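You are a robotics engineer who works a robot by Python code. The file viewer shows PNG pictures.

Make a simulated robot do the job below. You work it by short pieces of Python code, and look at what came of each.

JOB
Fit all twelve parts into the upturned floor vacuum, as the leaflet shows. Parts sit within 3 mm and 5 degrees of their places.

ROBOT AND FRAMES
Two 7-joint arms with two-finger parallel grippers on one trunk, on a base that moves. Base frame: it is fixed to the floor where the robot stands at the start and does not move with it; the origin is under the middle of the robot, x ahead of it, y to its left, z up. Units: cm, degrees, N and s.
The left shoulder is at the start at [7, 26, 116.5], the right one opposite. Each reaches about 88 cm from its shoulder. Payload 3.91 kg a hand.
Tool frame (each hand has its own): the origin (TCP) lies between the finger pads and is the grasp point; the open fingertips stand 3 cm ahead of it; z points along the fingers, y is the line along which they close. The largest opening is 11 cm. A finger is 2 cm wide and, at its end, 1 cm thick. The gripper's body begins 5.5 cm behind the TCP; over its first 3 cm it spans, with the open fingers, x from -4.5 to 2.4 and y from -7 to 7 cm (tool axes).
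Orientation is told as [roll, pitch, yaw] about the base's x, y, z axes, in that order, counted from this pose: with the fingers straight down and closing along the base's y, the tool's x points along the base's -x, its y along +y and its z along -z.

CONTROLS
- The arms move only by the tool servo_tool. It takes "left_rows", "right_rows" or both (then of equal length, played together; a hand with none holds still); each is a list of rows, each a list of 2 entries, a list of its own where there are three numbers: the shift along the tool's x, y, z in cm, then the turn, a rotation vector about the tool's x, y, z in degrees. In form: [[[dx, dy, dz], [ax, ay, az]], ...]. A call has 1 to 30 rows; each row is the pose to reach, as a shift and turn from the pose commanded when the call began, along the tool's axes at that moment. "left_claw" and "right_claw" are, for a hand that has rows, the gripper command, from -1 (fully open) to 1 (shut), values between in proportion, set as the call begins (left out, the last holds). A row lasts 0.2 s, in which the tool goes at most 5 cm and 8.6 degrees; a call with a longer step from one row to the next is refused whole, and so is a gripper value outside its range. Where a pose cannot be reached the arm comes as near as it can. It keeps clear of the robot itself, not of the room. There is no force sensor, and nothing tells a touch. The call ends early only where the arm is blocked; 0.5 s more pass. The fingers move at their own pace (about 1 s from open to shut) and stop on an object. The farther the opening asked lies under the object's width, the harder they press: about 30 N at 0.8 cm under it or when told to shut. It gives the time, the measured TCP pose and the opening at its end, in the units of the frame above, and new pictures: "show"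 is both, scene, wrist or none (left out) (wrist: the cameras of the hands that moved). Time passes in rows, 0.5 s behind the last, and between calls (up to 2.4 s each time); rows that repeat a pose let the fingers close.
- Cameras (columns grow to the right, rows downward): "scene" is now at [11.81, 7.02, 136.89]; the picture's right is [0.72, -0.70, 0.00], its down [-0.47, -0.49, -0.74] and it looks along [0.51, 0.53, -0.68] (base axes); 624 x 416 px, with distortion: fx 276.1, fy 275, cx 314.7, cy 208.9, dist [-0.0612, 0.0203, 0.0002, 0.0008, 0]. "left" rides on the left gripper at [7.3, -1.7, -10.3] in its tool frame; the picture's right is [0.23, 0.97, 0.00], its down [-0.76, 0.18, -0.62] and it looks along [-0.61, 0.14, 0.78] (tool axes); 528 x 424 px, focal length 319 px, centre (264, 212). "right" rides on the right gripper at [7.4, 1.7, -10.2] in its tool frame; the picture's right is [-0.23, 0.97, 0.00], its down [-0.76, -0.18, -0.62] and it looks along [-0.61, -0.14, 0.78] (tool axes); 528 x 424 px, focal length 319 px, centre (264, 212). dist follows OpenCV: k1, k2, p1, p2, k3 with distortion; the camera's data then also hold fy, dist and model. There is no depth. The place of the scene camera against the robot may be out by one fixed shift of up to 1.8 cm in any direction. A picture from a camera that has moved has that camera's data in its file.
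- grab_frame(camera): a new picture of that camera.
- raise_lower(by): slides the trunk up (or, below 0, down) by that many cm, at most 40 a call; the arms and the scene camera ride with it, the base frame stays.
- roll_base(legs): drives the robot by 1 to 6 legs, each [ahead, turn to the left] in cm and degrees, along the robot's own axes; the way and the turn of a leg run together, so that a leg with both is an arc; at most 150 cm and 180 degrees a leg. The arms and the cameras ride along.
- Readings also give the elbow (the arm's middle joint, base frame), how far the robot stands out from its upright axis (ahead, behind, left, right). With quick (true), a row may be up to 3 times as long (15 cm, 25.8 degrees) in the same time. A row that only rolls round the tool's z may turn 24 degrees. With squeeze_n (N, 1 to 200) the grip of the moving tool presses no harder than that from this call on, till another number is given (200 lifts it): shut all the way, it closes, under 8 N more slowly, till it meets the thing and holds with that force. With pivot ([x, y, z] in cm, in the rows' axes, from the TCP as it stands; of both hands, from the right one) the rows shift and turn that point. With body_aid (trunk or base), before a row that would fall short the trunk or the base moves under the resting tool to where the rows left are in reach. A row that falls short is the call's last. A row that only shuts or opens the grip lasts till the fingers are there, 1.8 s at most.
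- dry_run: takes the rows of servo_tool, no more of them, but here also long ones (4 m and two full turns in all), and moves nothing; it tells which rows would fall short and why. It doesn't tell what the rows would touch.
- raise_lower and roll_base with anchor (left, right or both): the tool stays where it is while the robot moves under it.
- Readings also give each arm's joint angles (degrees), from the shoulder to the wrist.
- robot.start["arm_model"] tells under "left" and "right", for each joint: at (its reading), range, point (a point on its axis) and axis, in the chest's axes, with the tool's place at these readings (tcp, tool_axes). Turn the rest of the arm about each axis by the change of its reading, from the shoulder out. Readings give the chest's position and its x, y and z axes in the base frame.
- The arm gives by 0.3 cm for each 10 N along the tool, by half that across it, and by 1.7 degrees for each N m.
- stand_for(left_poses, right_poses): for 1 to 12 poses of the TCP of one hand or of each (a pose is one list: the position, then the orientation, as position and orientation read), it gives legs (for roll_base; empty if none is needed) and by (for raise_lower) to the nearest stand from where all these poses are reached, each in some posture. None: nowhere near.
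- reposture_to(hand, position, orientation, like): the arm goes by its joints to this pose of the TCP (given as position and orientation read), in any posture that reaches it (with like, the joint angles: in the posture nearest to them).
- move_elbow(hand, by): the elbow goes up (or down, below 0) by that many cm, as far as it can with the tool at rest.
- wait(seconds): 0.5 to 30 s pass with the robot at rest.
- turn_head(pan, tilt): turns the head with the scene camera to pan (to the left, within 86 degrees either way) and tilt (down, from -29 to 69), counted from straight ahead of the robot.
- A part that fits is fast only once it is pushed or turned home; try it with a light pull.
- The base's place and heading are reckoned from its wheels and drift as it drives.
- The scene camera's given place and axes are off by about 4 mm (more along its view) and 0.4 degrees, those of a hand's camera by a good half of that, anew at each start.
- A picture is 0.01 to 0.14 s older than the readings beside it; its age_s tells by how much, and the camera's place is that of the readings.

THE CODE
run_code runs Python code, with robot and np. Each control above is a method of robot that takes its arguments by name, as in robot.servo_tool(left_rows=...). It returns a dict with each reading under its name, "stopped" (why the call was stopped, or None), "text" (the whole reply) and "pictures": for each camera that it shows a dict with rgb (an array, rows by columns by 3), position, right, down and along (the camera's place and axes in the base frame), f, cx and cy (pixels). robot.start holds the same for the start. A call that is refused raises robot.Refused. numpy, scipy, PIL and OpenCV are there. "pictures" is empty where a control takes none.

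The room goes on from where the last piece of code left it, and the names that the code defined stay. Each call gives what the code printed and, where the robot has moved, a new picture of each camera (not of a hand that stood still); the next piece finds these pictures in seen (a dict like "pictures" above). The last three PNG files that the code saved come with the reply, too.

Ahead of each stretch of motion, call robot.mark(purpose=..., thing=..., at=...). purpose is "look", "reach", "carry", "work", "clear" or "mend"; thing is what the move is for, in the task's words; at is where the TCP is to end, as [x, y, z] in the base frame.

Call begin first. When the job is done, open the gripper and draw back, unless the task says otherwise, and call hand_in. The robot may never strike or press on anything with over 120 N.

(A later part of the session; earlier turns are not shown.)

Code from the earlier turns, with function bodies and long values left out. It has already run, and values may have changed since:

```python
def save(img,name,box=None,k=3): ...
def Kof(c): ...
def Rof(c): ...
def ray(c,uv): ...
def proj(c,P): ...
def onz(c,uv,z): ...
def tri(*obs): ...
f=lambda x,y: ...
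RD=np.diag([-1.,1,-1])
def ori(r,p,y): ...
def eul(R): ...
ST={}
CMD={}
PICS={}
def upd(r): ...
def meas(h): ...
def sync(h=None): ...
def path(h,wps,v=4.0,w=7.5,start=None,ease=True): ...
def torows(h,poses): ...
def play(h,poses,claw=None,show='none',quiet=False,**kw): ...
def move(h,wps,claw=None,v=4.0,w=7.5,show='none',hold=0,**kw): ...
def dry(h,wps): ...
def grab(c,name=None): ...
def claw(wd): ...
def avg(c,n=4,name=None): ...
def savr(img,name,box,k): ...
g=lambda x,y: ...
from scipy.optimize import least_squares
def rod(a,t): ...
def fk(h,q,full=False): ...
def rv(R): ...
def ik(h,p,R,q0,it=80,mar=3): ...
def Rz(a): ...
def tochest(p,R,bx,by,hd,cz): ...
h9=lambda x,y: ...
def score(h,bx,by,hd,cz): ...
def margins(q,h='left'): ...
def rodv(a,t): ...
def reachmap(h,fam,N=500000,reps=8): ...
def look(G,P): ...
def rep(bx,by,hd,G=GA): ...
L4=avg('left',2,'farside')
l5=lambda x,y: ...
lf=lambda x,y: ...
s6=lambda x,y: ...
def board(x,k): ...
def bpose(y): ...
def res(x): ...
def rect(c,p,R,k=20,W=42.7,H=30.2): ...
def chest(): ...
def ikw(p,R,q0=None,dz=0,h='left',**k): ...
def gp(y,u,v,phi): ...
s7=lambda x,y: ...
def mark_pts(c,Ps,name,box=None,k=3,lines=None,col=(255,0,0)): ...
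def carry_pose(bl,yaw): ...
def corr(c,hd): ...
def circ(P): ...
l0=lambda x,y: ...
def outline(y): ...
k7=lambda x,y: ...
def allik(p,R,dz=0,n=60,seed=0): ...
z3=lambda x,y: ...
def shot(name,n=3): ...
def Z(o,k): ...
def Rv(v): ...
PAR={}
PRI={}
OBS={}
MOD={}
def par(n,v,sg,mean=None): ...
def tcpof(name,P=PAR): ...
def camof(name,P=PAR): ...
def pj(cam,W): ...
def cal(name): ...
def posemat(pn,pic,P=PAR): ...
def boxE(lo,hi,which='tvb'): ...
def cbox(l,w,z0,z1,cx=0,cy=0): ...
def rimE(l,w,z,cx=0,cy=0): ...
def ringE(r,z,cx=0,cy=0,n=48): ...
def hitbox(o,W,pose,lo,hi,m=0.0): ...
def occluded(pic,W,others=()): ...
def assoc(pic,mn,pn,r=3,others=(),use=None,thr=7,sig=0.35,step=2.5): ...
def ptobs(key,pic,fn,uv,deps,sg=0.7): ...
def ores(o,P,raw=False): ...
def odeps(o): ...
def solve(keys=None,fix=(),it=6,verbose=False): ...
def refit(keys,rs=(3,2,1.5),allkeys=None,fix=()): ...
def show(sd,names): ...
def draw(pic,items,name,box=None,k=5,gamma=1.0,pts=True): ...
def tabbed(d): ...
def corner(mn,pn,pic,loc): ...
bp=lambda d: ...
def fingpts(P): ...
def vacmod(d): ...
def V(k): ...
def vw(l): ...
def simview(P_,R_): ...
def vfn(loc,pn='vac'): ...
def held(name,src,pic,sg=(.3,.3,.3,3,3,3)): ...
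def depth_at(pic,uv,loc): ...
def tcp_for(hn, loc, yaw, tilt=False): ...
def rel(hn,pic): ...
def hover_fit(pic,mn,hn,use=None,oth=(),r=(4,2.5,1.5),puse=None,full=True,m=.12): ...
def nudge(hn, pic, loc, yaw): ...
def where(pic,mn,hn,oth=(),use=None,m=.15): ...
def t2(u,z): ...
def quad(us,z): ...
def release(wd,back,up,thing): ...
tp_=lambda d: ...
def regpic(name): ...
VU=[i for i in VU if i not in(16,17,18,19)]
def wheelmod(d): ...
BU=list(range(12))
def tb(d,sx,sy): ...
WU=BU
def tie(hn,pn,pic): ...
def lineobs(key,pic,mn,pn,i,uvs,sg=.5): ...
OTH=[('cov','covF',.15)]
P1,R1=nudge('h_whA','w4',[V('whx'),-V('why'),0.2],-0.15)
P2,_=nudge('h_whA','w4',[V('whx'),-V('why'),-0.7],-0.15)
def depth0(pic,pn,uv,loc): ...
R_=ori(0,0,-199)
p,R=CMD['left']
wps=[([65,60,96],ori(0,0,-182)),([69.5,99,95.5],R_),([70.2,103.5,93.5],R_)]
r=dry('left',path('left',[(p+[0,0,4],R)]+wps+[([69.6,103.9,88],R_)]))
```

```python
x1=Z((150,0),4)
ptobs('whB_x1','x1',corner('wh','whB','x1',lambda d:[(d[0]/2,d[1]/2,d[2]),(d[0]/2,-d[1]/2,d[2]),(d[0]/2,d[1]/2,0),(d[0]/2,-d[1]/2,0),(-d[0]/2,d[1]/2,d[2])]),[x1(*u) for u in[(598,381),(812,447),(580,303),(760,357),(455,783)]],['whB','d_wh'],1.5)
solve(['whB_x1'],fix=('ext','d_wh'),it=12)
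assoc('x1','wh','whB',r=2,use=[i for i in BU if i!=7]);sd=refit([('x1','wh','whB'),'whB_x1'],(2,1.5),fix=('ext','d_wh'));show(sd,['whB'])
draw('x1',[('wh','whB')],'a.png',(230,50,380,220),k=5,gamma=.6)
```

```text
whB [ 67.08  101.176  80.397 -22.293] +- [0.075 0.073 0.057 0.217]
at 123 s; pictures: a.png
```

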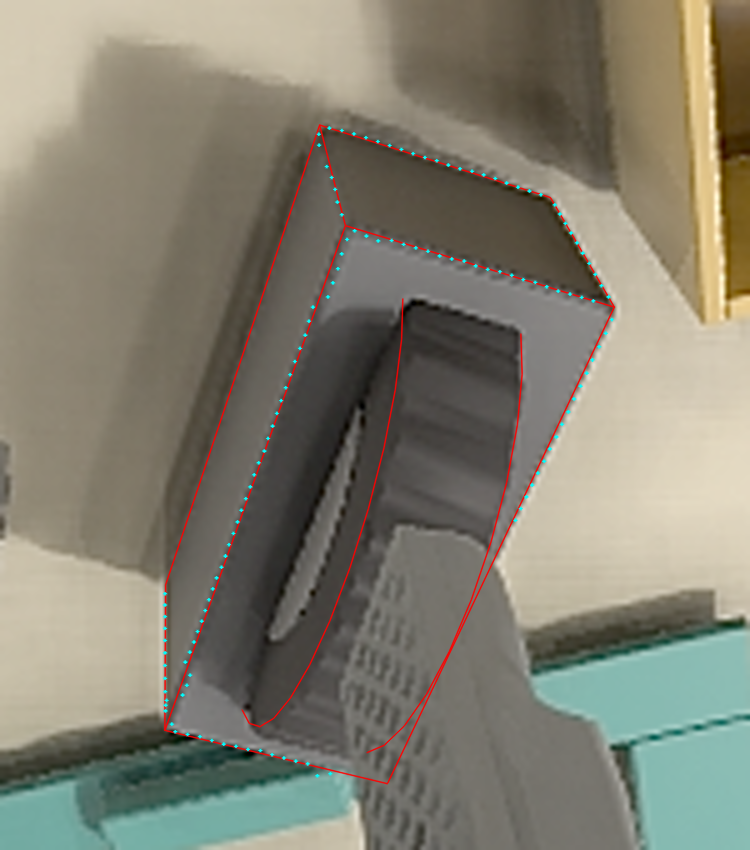

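```python
BIAS=np.array([0,0.17,-0.04])
x,y,z,yw=PAR['whB'];R_=ori(0,0,yw-180);Pg=np.array([x,y,z+PAR['d_wh'][2]+3.48])+BIAS
move('left',[(Pg+[0,0,3.2],R_),(Pg,R_)],v=2.2)
play('left',[CMD['left']],claw=1,squeeze_n=40)
shot('x2');regpic('x2');par('h_whB',[0,0,-(PAR['d_wh'][2]+3.5),180,0,0],(.3,.04,.3,.3,.4,.4));tie('h_whB','whB','x2')
assoc('x2','wh','h_whB',r=4,use=WU);sd=refit([('x2','wh','h_whB')],(4,2,1.5),allkeys=[('x2','wh','h_whB'),('x1','wh','whB')],fix=('ext','d_wh'));show(sd,['h_whB'])
draw('x2',[('wh','h_whB')],'a.png',(200,20,350,230),k=4,gamma=.6)
P_,R2=tcp_for('h_whB',[V('whx'),V('why'),0.45],0);P_=P_+BIAS
p,R=CMD['left']
wps=[(p+[0,0,4],R),([65.5,88,96.5],ori(0,0,-190)),(P_+[0.3,4,2.8],R2),(P_+[0,0,2.0],R2)]
ps=path('left',wps)+[(P_+[0,0,d],R2) for d in(1.0,0.3,0)]
r=dry('left',ps+[(P_-[0,0,5.5],R2)])
if 'every row' in r['text'] and ST['left_grip_width']>1.4:
    robot.mark(purpose='carry',thing='second wheel',at=(P_-[0,0,5]).round(1).tolist())
    play('left',ps);print(ST['left_joint angles'])
    VU=[i for i in VU if i not in(12,13,14,15)]
    sd=hover_fit('x3','wh','h_whB',puse=[1,2,3,4,5,8,9,0],oth=OTH);show(sd,['ext','vac']);print(V('whx'),V('why'))
    draw('x3',[('vac','vac'),('wh','h_whB')],'b.png',(190,0,500,250),k=4,gamma=.6)
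```

```text
left t 124.5 at [ 67.27 101.12  87.91] [ -0.2   0.2 157.7] err [ 0.19  -0.226 -0.219] 0.3 w 3.63
left t 125.2 at [ 67.3  101.2   88.06] [ -0.2   0.2 157.7] err [ 0.22  -0.146 -0.069] 0.3 w 1.63
h_whB [  0.118  -0.014  -7.6   180.202  -0.022   0.082] +- [0.015 0.021 0.03  0.229 0.257 0.178]
every row is in reach
left t 128.7 at [61.42 66.48 95.02] [   0.1    0.1 -176.6] err [ 0.126 -0.024 -0.125] 0.4 w 1.63
[-7.5, 119.6, -8.9, 141.8, -56.7, 5.4, 25.6]
held [  0.099  -0.02   -7.631 180.138  -0.151  -0.13 ] 
rel [-1.121 12.06   0.332] [ 0.023  0.04  -0.245] pic [ 0.012 -0.021  0.02  -0.007 -0.001  0.076]
ext [-0.164 -0.01  -0.679  0.279  0.047  0.298] +- [0.021 0.043 0.064 0.059 0.065 0.077]
vac [63.211 54.468 87.118  3.919] +- [0.021 0.025 0.075 0.093]
-1.2002821856796384 12.00959356450441
at 129 s; pictures: scene, left, a.png, b.png
```

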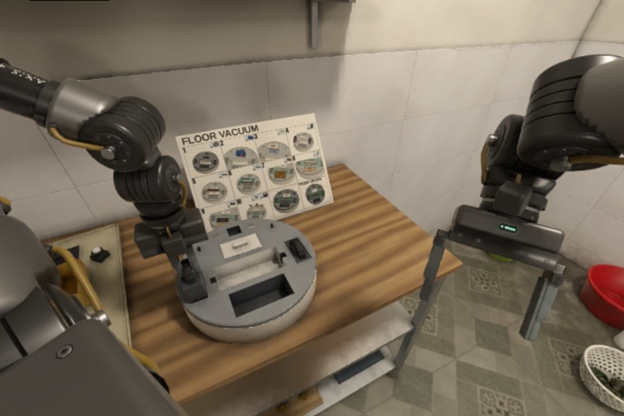

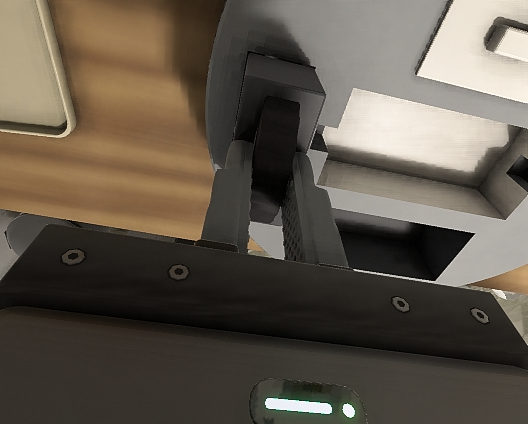

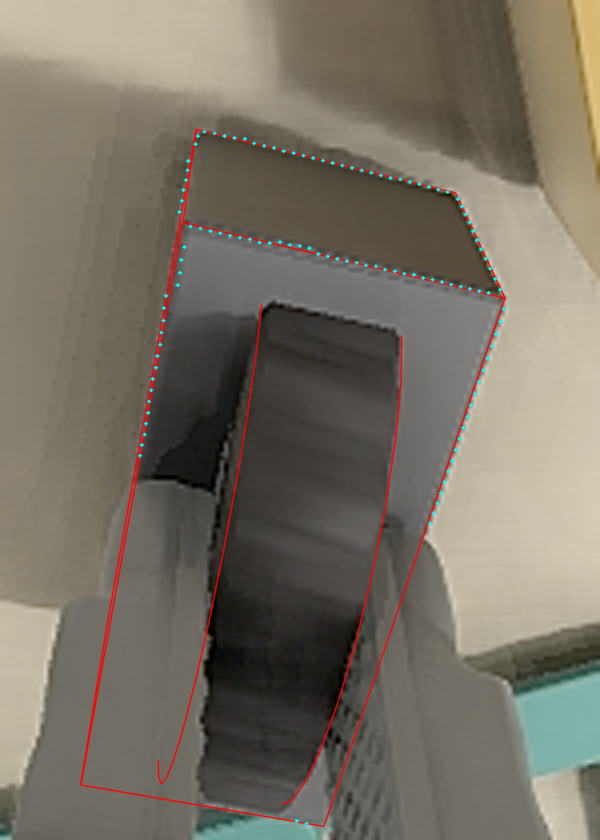

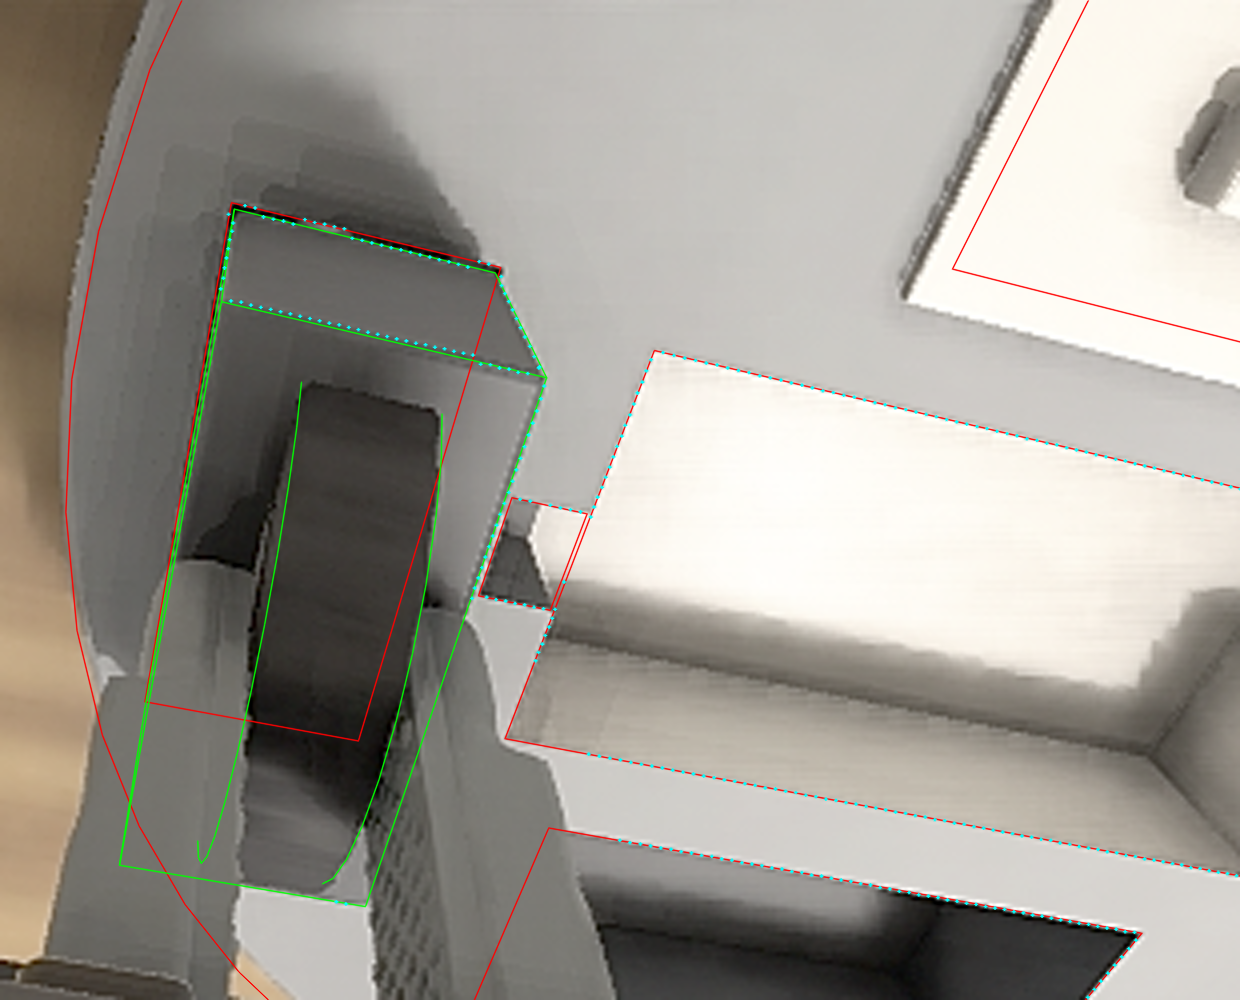

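```python
P1,R1=nudge('h_whB','x3',[V('whx'),V('why'),0.22],-0.1);P2,_=nudge('h_whB','x3',[V('whx'),V('why'),-0.7],-0.1)
play('left',[(P1,R1),(P1+(P2-P1)*.2,R1),(P1+(P2-P1)*.55,R1),(P2,R1)])
where('x4','wh','h_whB',oth=OTH)
if rel('h_whB','x4')[0][2]<-0.45:
    p,R=CMD['left']
    play('left',[(p+[0,0,-d],R) for d in(0.7,1.8,2.8,3.4,3.8,4.15)])
    where('x5','wh','h_whB',oth=OTH)
    draw('x5',[('vac','vac'),('wh','h_whB')],'a.png',(170,20,400,230),k=4,gamma=.6)
```

```text
left t 130.4 at [61.24 66.31 94.05] [   0.     0.2 -176.1] err [ 0.022 -0.138 -0.063] 0.2 w 1.63
rel [-1.251 11.99  -0.643] [ 0.158 -0.07   0.207] tcp-cmd [-0.    -0.121 -0.006] pic [ 0.001 -0.037  0.014]
left t 132.0 at [61.22 66.37 90.45] [  -0.2    0.5 -176. ] err [ 0.002 -0.078  0.487] 0.5 w 1.63
rel [-1.195 12.027 -4.279] [ 0.308 -0.391  0.318] tcp-cmd [ 0.012 -0.102  0.508] pic [ 0.053 -0.011 -0.008]
at 132 s; pictures: scene, left, a.png
```

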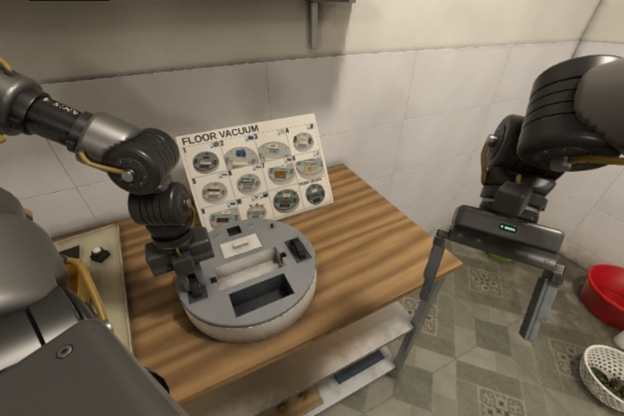

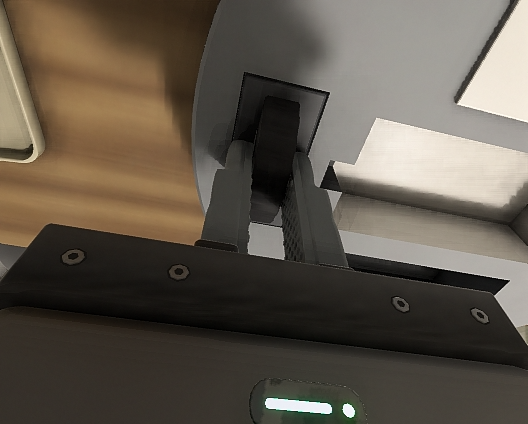

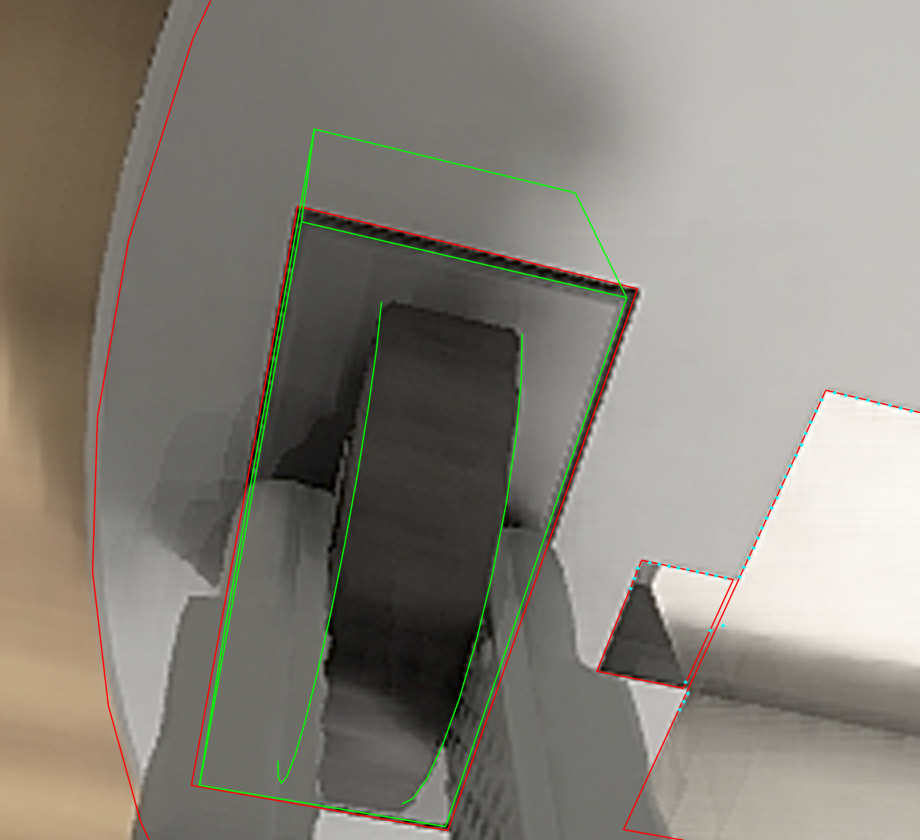

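```python
par('whBF',[*vw([V('whx'),V('why'),-4.35]),PAR['vac'][3]],.2);OTH.append(('wh','whBF',.2));VU=[i for i in VU if i not in(8,9,10,11)]
save(PICS['x1'],'a.png',(0,0,130,90),9);save(L4,'b.png',(260,0,360,90),9)
cx=cal('x1');print('yellow end',onz(cx,(58,57),82.5))
p,R=CMD['left'];R_=ori(0,0,-171.5)
for zz in(97,94):
  r=dry('left',path('left',[(p+[0,0,4],R),([72,90,97],R_),([85,114,zz],R_),([84,116,88],R_),([84,116,84],R_)]))
print(onz(L4,(292,70),82.3),onz(L4,(304,0),84))
```

```text
yellow end [ 74.556 116.138  82.5  ]
every row is in reach
every row is in reach
[ 92.7   119.949  82.3  ] [ 79.945 117.553  84.   ]
at 132 s; pictures: scene, a.png, b.png
```

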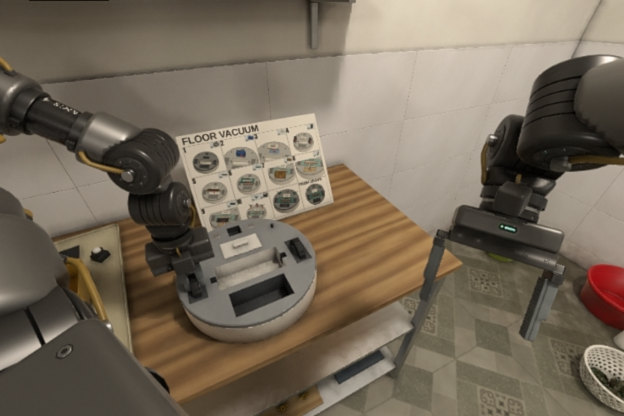

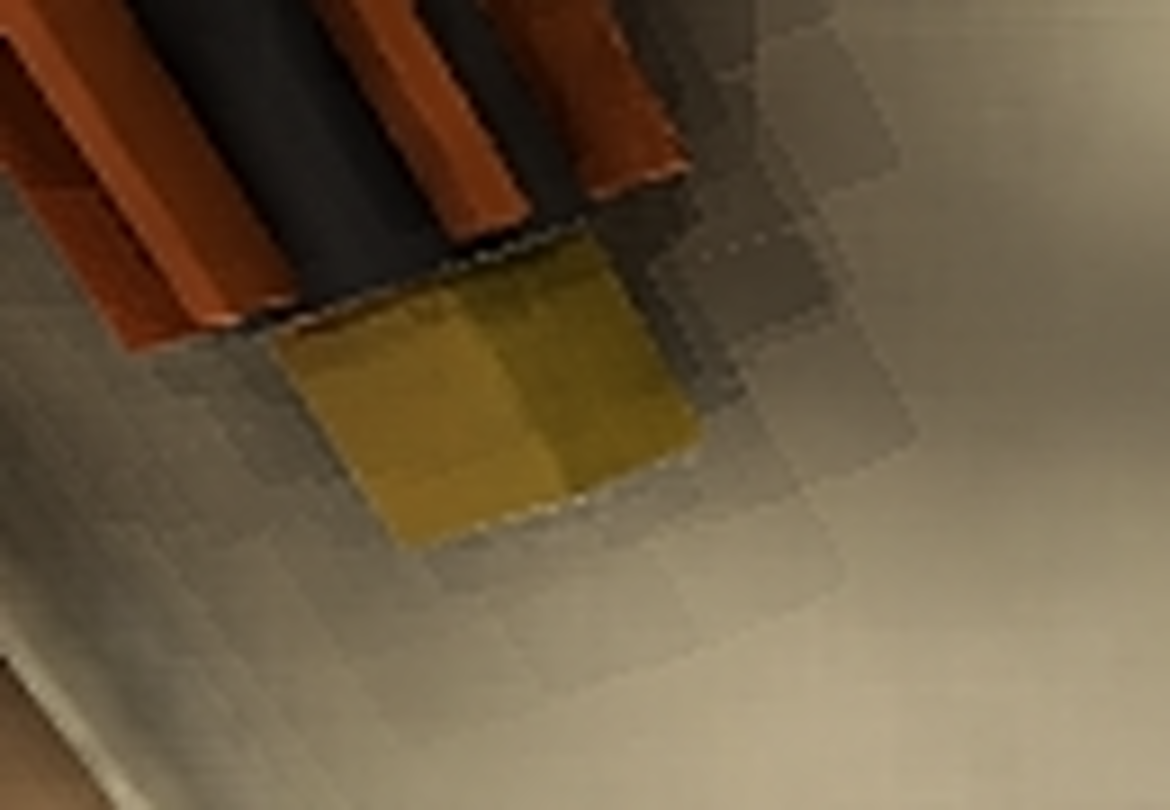

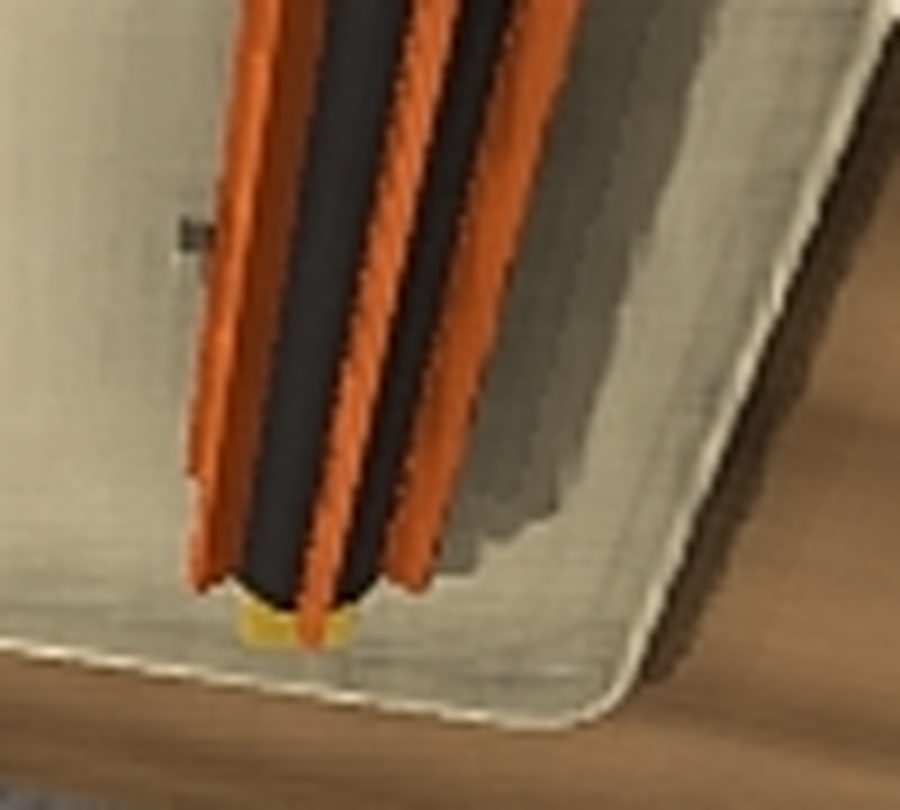

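```python
R_=ori(0,0,-170)
for xx,zz in((87.3,97),(86.5,97),(86,96)):
    wps=[([72,90,97],R_),([xx,116.3,zz],R_)]
    r=dry('left',path('left',[(p+[0,0,4],R)]+wps+[([85.5,117,88],R_),([85.5,117,84],R_)]))
    if 'every row' in r['text']:break
if 'every row' in r['text']:
    release(3.6,0.5,3.5,'second wheel');shot('x6')
    robot.mark(purpose='reach',thing='roller brush',at=[85,117.5,84])
    move('left',wps,claw=claw(6.0));print(ST['left_joint angles'],ST['left_elbow'],ST['chest position'])
    shot('r1');regpic('r1');save(PICS['r1'],'b.png',(150,0,400,260),5);save(PICS['x6'],'a.png',(150,0,420,260),2)
```

```text
left hand would fall short: row 19, 20 (row 19: joint 3 at its end (1 is at the shoulder); short by 3.3 cm and 0.0 degrees; the last pose is in reach with the trunk moved by -5.0 cm; with body_aid the robot looks for a place from which the rows are in reach)
left hand would fall short: row 19, 20 (row 19: joint 3 at its end (1 is at the shoulder); short by 2.9 cm and 0.0 degrees; the last pose is in reach with the trunk moved by -5.0 cm; with body_aid the robot looks for a place from which the rows are in reach)
left hand would fall short: row 18, 19 (row 18: joint 3 at its end (1 is at the shoulder); short by 2.5 cm and 0.0 degrees; the last pose is in reach with the trunk moved by -5.0 cm; with body_aid the robot looks for a place from which the rows are in reach)
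at 132 s; pictures: scene
```

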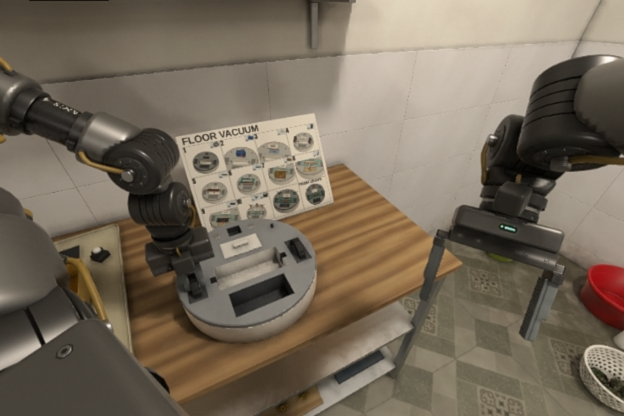

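```python
wps=[([72,90,97],R_),([87.0,116.5,97],R_)]
r=dry('left',path('left',[(p+[0,0,4],R)]+wps))
if 'every row' in r['text']:
    release(3.6,0.5,3.5,'second wheel');shot('x6')
    robot.mark(purpose='reach',thing='roller brush',at=[85.5,117.5,84])
    move('left',wps,claw=claw(6.0));print(ST['left_joint angles'],ST['left_elbow'],ST['chest position'])
    shot('r1');regpic('r1');save(PICS['r1'],'b.png',(150,0,400,260),5);save(PICS['x6'],'a.png',(150,0,420,260),2)
```

```text
every row is in reach
opened to 3.64
left t 134.0 at [61.15 66.38 93.88] [   0.    0. -176.] err [-0.068 -0.068 -0.083] 0.1 w 3.64
left t 138.6 at [ 86.85 116.58  97.11] [   0.     0.1 -169.9] err [-0.15  0.08  0.11] 0.1 w 6.03
[43.0, 99.3, -131.7, 16.2, -9.5, 80.3, -36.4] [62.81, 96.87, 117.91] [6.79, 66.59, 116.78]
at 139 s; pictures: scene, left, b.png, a.png
```

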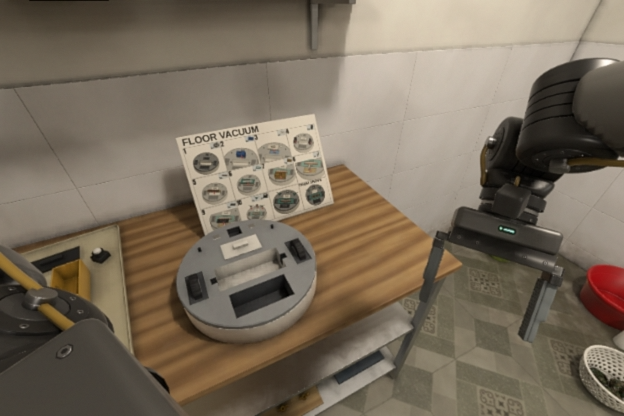

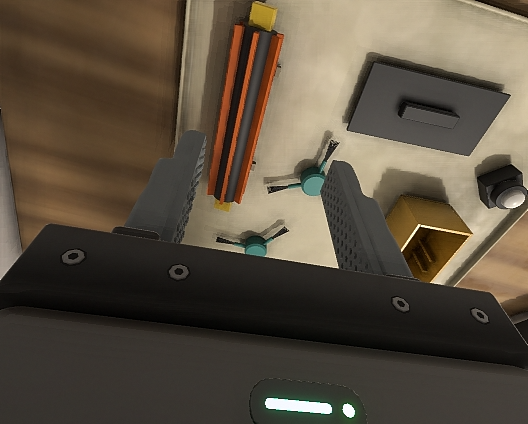

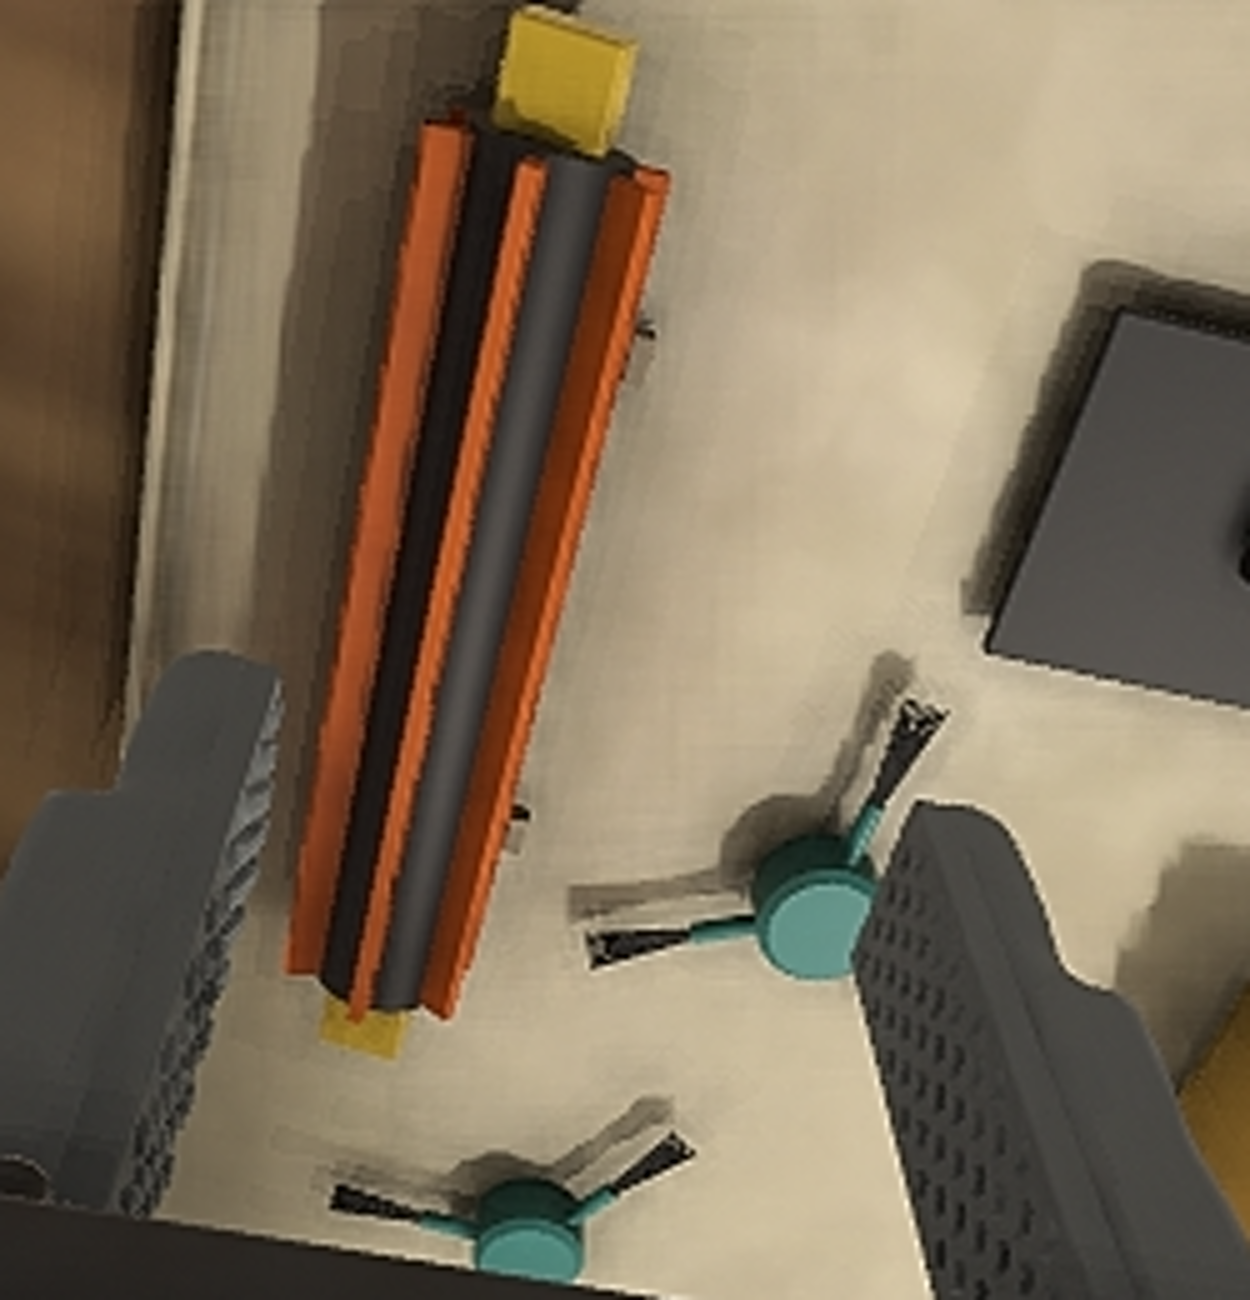

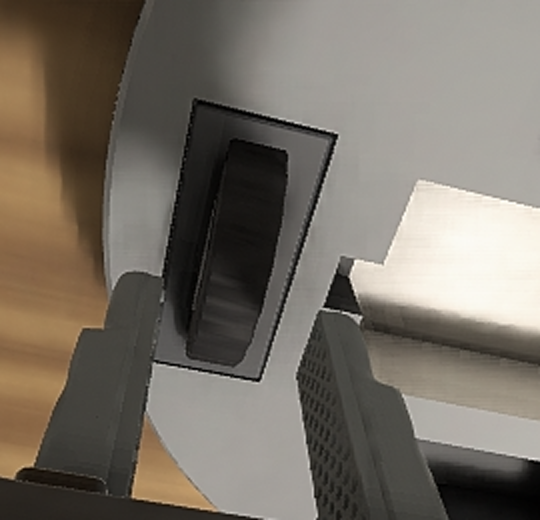

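```python
def rollmod(d):
    Lt,a,Lc,rc,Lf,rf,tf=d;E=[];S=[]
    for sg in(1,-1):
        xs=sorted([sg*Lc/2,sg*Lt/2]);b=((xs[0],-a/2,-a/2),(xs[1],a/2,a/2));E+=boxE(*b);S.append(b)
    for th in np.radians([30,90,150]):
        dd=np.array([0,np.cos(th),np.sin(th)]);t=np.array([0,-np.sin(th),np.cos(th)]);ex=np.array([Lf/2,0,0])
        for sg in(1,-1):
            q=rf*dd+sg*tf/2*t;E.append([q-ex,q+ex,dd,sg*t])
        for sg in(1,-1):
            E.append([rf*dd-tf/2*t+sg*ex,rf*dd+tf/2*t+sg*ex,dd,(sg,0,0)])
    S+=[cbox(Lc,1.7*rc,-.5*rc,.5*rc),cbox(Lc,rc,-.86*rc,.86*rc),cbox(Lf,tf,0,rf),cbox(Lf,1.6*rf,-.4*rf,.4*rf)]
    return E,S
MOD['rol']=rollmod;par('d_rol',[17.6,1.5,14.4,1.15,14,1.8,.3],[1,.3,1,.2,1,.4,.15]);par('rol',[83.3,117.5,82.3,10,0,0],[3,3,1,10,2,.2])
r1=Z((150,0),5);x9=Z((0,0),9)
def fin(d,th,sx): return (sx*d[4]/2,d[5]*np.cos(np.radians(th)),d[5]*np.sin(np.radians(th)))
ptobs('rol_r1','r1',corner('rol','rol','r1',lambda d:[(d[0]/2,d[1]/2,d[1]/2),(d[0]/2,-d[1]/2,d[1]/2),(-d[0]/2,d[1]/2,d[1]/2),(-d[0]/2,-d[1]/2,d[1]/2),fin(d,90,1),fin(d,90,-1),fin(d,30,1),fin(d,30,-1),fin(d,150,1),fin(d,150,-1)]),[r1(*u) for u in[(513,17),(628,45),(321,1040),(397,1058),(531,170),(355,1020),(426,125),(290,972),(657,188),(445,1018)]],['rol','d_rol'],1.)
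ptobs('rol_x1','x1',corner('rol','rol','x1',lambda d:[(-d[0]/2,d[1]/2,d[1]/2),(-d[0]/2,-d[1]/2,d[1]/2),(-d[0]/2,-d[1]/2,-d[1]/2),fin(d,90,-1),fin(d,150,-1),(-d[2]/2,d[1]/2,d[1]/2)]),[x9(*u) for u in[(405,550),(568,497),(705,440),(215,322),(505,222),(268,335)]],['rol','d_rol'],1.)
sd=solve(['rol_r1','rol_x1'],fix=('ext','p_x1'),it=12);show(sd,['rol','d_rol'])
for n in('r1','x1'):assoc(n,'rol','rol',r=1.5)
ks=[('r1','rol','rol'),('x1','rol','rol'),'rol_r1','rol_x1'];sd=refit(ks,(1.5,1.5),fix=('ext','p_x1'));show(sd,['rol','d_rol','p_r1'])
draw('r1',[('rol','rol')],'a.png',(190,0,310,220),k=6);draw('x1',[('rol','rol')],'b.png',(0,0,110,80),k=8,gamma=.7)
```

```text
rol [ 83.258 117.413  82.162   9.15   -5.837  -0.052] +- [0.033 0.064 0.108 0.202 1.184 0.197]
d_rol [17.478  1.491 14.771  1.15  14.465  1.846  0.3  ] +- [0.076 0.042 0.115 0.2   0.066 0.037 0.15 ]
rol [ 83.252 117.381  82.069   9.202  -9.338  -0.217] +- [0.022 0.056 0.091 0.116 0.349 0.175]
d_rol [17.435  1.534 14.683  1.15  14.496  1.869  0.303] +- [0.057 0.013 0.053 0.2   0.052 0.012 0.015]
p_r1 [-0.057  0.051  0.012  0.012  0.054  0.002] +- [0.054 0.06  0.054 0.098 0.093 0.096]
at 139 s; pictures: a.png, b.png
```

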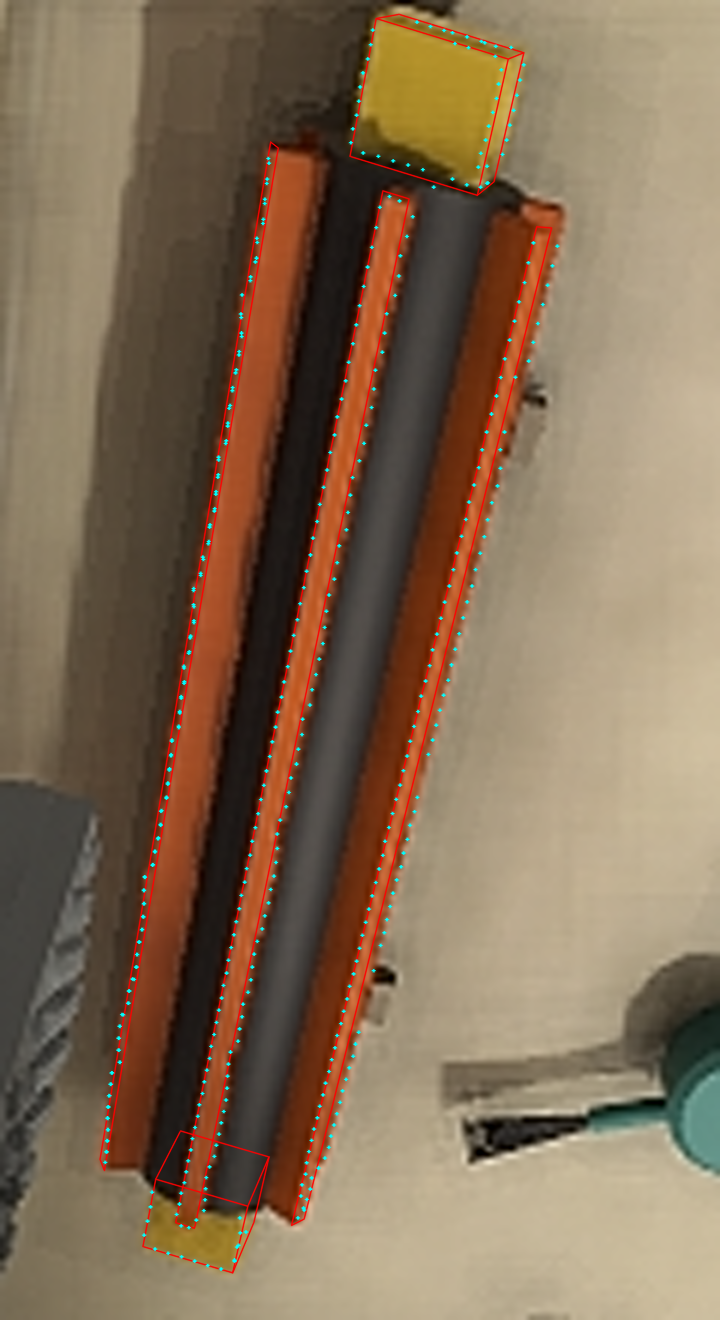

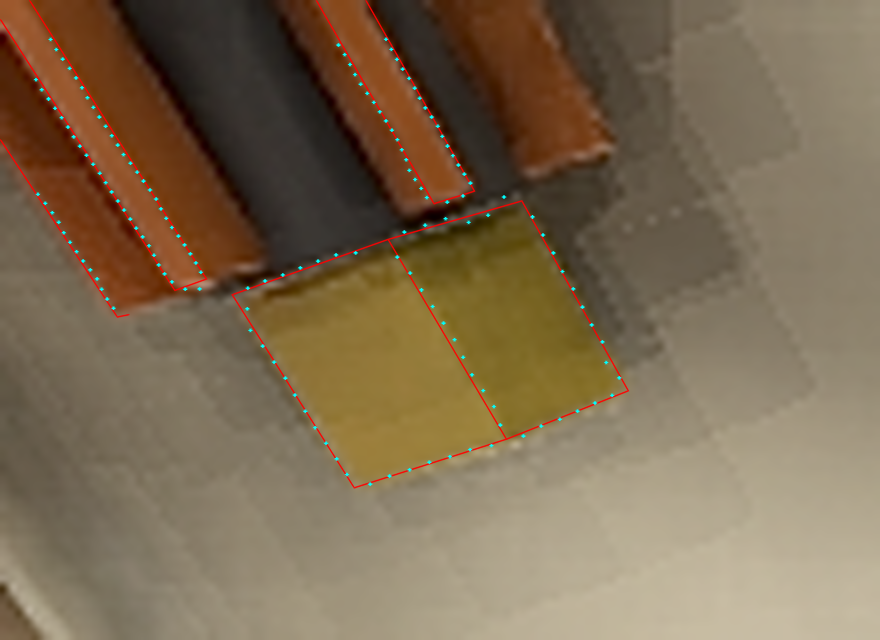

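```python
def posemat(pn,pic,P=PAR):
    v=P[pn]
    R=Rz(v[3]) if len(v)==4 else Rz(v[3])@Rv([v[4],v[5],0])
    if pn.startswith('h_'):
        tp,tR=tcpof(pic,P);H=tR@RD;return tp+H@v[:3],H@R
    return v[:3],R
def tcp_for(hn,loc,yaw,tilt=False):
    h=PAR[hn];Rl=Rz(h[3])@(Rv([h[4],h[5],0]) if tilt else np.eye(3));H=Rz(PAR['vac'][3]+yaw)@Rl.T
    return vw(loc)-H@h[:3],H@RD
PRI['rol'][1][4]=10;OBS['rol_r1']['sg']=2;OBS['rol_x1']['sg']=2
sd=refit(ks,(1.5,1.5),fix=('ext','p_x1'));show(sd,['rol','d_rol','p_r1'])
def intool(pic,uv,x):
    o,v=ray(cal(pic),uv);tp,tR=tcpof(pic);o=tR.T@(o-tp);v=tR.T@v;return o+v*(x-o[0])/v[0]
f8=Z((195,125),8)
for u in[(867,233),(1020,290),(1075,495),(1180,552),(348,122),(195,100),(120,325),(40,335)]:print(u,intool('bat2',f8(*u),0.92))
for u in[(1062,967),(1118,995),(1250,1290),(120,790),(48,797)]:print(u,intool('r1',r1(*u),0.92))
print(intool('r1',(386,277),1.0),intool('r1',(124,227),1.0))
```

```text
rol [ 83.281 117.381  82.226   9.114  -9.382   0.03 ] +- [0.022 0.056 0.091 0.116 0.341 0.176]
d_rol [17.466  1.531 14.683  1.15  14.529  1.863  0.304] +- [0.057 0.014 0.052 0.2   0.052 0.012 0.015]
p_r1 [-0.052  0.043  0.021  0.007  0.021 -0.003] +- [0.054 0.06  0.054 0.098 0.093 0.096]
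(867, 233) [0.92  1.603 3.086]
(1020, 290) [0.92  2.528 2.753]
(1075, 495) [0.92  2.491 0.534]
(1180, 552) [0.92  3.009 0.169]
(348, 122) [ 0.92  -1.589  3.131]
(195, 100) [ 0.92  -2.484  3.007]
(120, 325) [ 0.92  -2.581  0.385]
(40, 335) [ 0.92  -2.944  0.15 ]
(1062, 967) [0.92  4.    0.522]
(1118, 995) [0.92  4.441 0.244]
(1250, 1290) [ 0.92   4.398 -3.204]
(120, 790) [ 0.92  -4.008  0.432]
(48, 797) [ 0.92  -4.49   0.127]
[ 1.     3.494 -4.287] [ 1.    -4.463 -3.937]
at 139 s; pictures: none, as the robot has not moved
```

```python
pr,Rr=posemat('rol',None)
for u in[(645,330),(520,812)]:print('chock',Rz(-PAR['rol'][3])@(onz(cal('r1'),r1(*u),80.85)-pr))
def rollgrip(off,pitch,dep=1.05):
    Rg=Rr@Rv([0,-pitch,0])@ori(0,0,180);return pr+Rr@[off,0,0]-(3-dep)*Rg[:,2],Rg
for off,pitch in((2.4,12),(2.4,16),(1,12)):
    Pg,Rg=rollgrip(off,pitch);print(Pg,eul(Rg),'wrist',Pg-19*Rg[:,2])
    for dz in(0,-5,-8):
        q,e=ikw(Pg,Rg,[60,110,-120,35,-40,60,-36],dz=dz);print('  ',dz,np.round(q),round(e,2))
Pg,Rg=rollgrip(2.4,14)
r=dry('left',path('left',[(Pg-6*Rg[:,2],Rg),(Pg,Rg)]))
```

```text
chock [ 4.964 -2.076 -1.376]
chock [-3.97  -2.073 -1.376]
[ 85.203 118.004  84.107] [   9.586   11.807 -168.904] wrist [ 80.832 120.371 102.445]
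   0 [  90.  107. -144.   28.  -35.   53.  -69.] 1.35
   -5 [  71.  108. -136.   31.  -22.   59.  -56.] 0.01
   -8 [  62.  109. -126.   33.  -26.   60.  -57.] 0.0
[ 85.073 117.978  84.075] [   9.751   15.75  -168.213] wrist [ 79.44  120.09  102.097]
   0 [  89.  109. -144.   30.  -28.   50.  -65.] 0.03
   -5 [  71.  112. -126.   37.  -30.   50.  -64.] 0.0
   -8 [  63.  113. -118.   39.  -32.   51.  -63.] 0.0
[ 83.82  117.782  84.108] [   9.586   11.807 -168.904] wrist [ 79.449 120.149 102.446]
   0 [  85.  109. -144.   32.  -28.   52.  -63.] 0.14
   -5 [  68.  111. -127.   37.  -29.   54.  -62.] 0.0
   -8 [  60.  113. -120.   39.  -31.   55.  -62.] 0.0
left hand would fall short: row 5 (row 5: joint 3 at its end (1 is at the shoulder); short by 0.5 cm and 0.0 degrees; another posture of the arm reaches the last pose; with body_aid the robot looks for a place from which the rows are in reach)
at 139 s; pictures: scene
```

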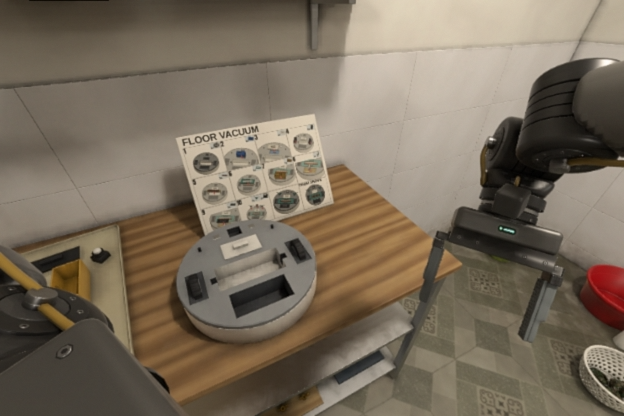

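```python
robot.mark(purpose='reach',thing='roller brush',at=Pg.round(1).tolist())
cz0=ST['chest position'][2]
r=robot.raise_lower(by=-5);upd(r);print(ST['chest position'],ST['left_position'],ST['trunk travel left (down, up)'])
CMD['left']=(CMD['left'][0]+[0,0,-5],CMD['left'][1]);sync('right')
Pp=Pg-3.6*Rg[:,2]
r=dry('left',path('left',[(Pp,Rg),(Pg,Rg)]))
if 'every row' in r['text']:
    move('left',[(Pp,Rg)],claw=claw(4.8),v=2.5);print(ST['left_joint angles'],ST['left_elbow'],ST['chest position'])
    shot('r2');regpic('r2');assoc('r2','rol','rol',r=4)
    sd=refit([('r2','rol','rol')],(4,2,1.5),allkeys=ks+[('r2','rol','rol')],fix=('ext','p_x1'));show(sd,['rol','d_rol','p_r2'])
    draw('r2',[('rol','rol')],'a.png',(170,0,380,260),k=5)
```

```text
[6.82, 66.44, 111.49] [86.98, 116.66, 92.15] [-62.5, 31.5]
every row is in reach
left t 141.1 at [ 84.41 118.29  87.59] [   9.5   13.9 -168.8] err [ 0.221 -0.126  0.051] 0.3 w 4.85
[57.5, 114.1, -122.3, 42.1, -19.3, 54.4, -53.0] [57.25, 102.49, 117.4] [6.79, 66.58, 111.59]
rol [ 83.297 117.374  82.271   9.125  -9.038  -0.097] +- [0.018 0.037 0.063 0.086 0.262 0.157]
d_rol [17.496  1.525 14.713  1.15  14.527  1.862  0.298] +- [0.043 0.011 0.04  0.2   0.041 0.009 0.011]
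p_r2 [-0.098  0.021 -0.038 -0.023  0.017 -0.032] +- [0.036 0.052 0.051 0.098 0.098 0.083]
at 141 s; pictures: scene, right, left, a.png
```

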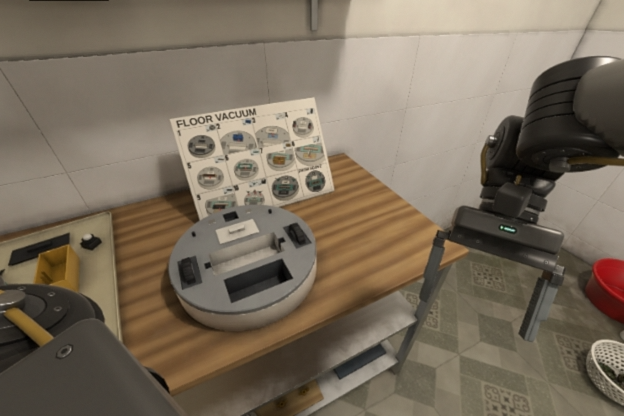

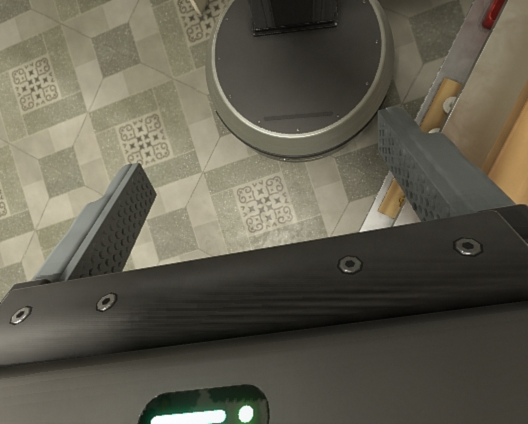

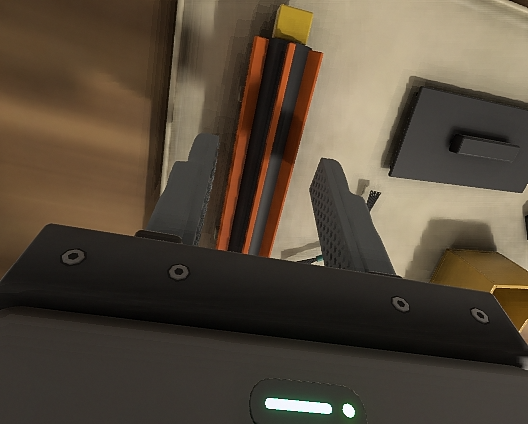

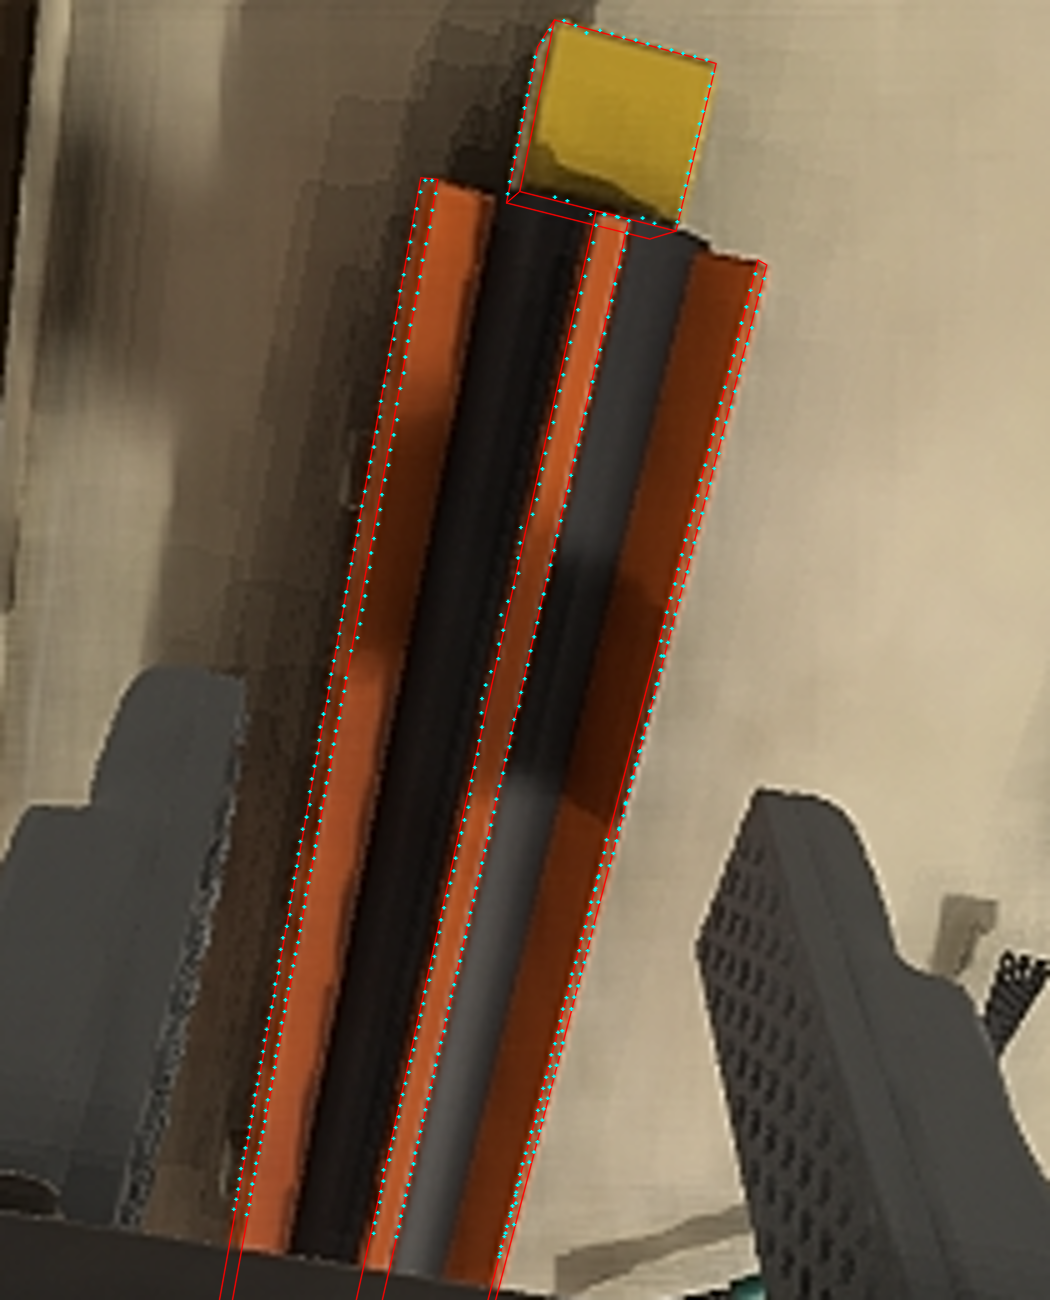

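```python
pr,Rr=posemat('rol',None);Pg,Rg=rollgrip(2.5,14,1.08)
e_=tcpof('r2')[0]-PICS['r2']['cmd'][0];print(e_)
move('left',[(Pg-e_*[.6,1,1],Rg)],v=1.6)
play('left',[CMD['left']],claw=1,squeeze_n=30)
shot('r3');regpic('r3')
def held6(name,src,pic,sg):
    tp,tR=tcpof(pic);H=tR@RD;p,R=posemat(src,pic);l=H.T@(p-tp);Rl=H.T@R;yw=np.degrees(np.arctan2(Rl[1,0],Rl[0,0]));t=np.degrees(rv(Rz(-yw)@Rl))
    par(name,[*l,yw,t[0],t[1]],sg)
held6('h_rol','rol','r3',(.15,.15,.15,1,5,1));print(PAR['h_rol']);PAR['h_rol'][1]=0
assoc('r3','rol','h_rol',r=4);sd=refit([('r3','rol','h_rol')],(4,2,1.5),fix=('ext','d_rol'));show(sd,['h_rol'])
draw('r3',[('rol','h_rol')],'a.png',(170,0,380,260),k=5)
```

```text
[ 0.02  -0.053 -0.011]
left t 143.0 at [ 85.25 117.99  84.18] [   9.5   13.8 -168.8] err [ 0.005 -0.049  0.054] 0.3 w 4.85
left t 143.8 at [ 85.28 117.93  84.12] [   9.5   13.8 -168.8] err [ 0.035 -0.109 -0.006] 0.3 w 3.67
[   2.487   -0.024   -1.356 -179.849    0.178   13.838]
h_rol [   2.376   -0.013   -1.385 -179.8      0.634   13.426] +- [0.01  0.016 0.059 0.142 0.311 0.448]
at 144 s; pictures: scene, left, a.png
```

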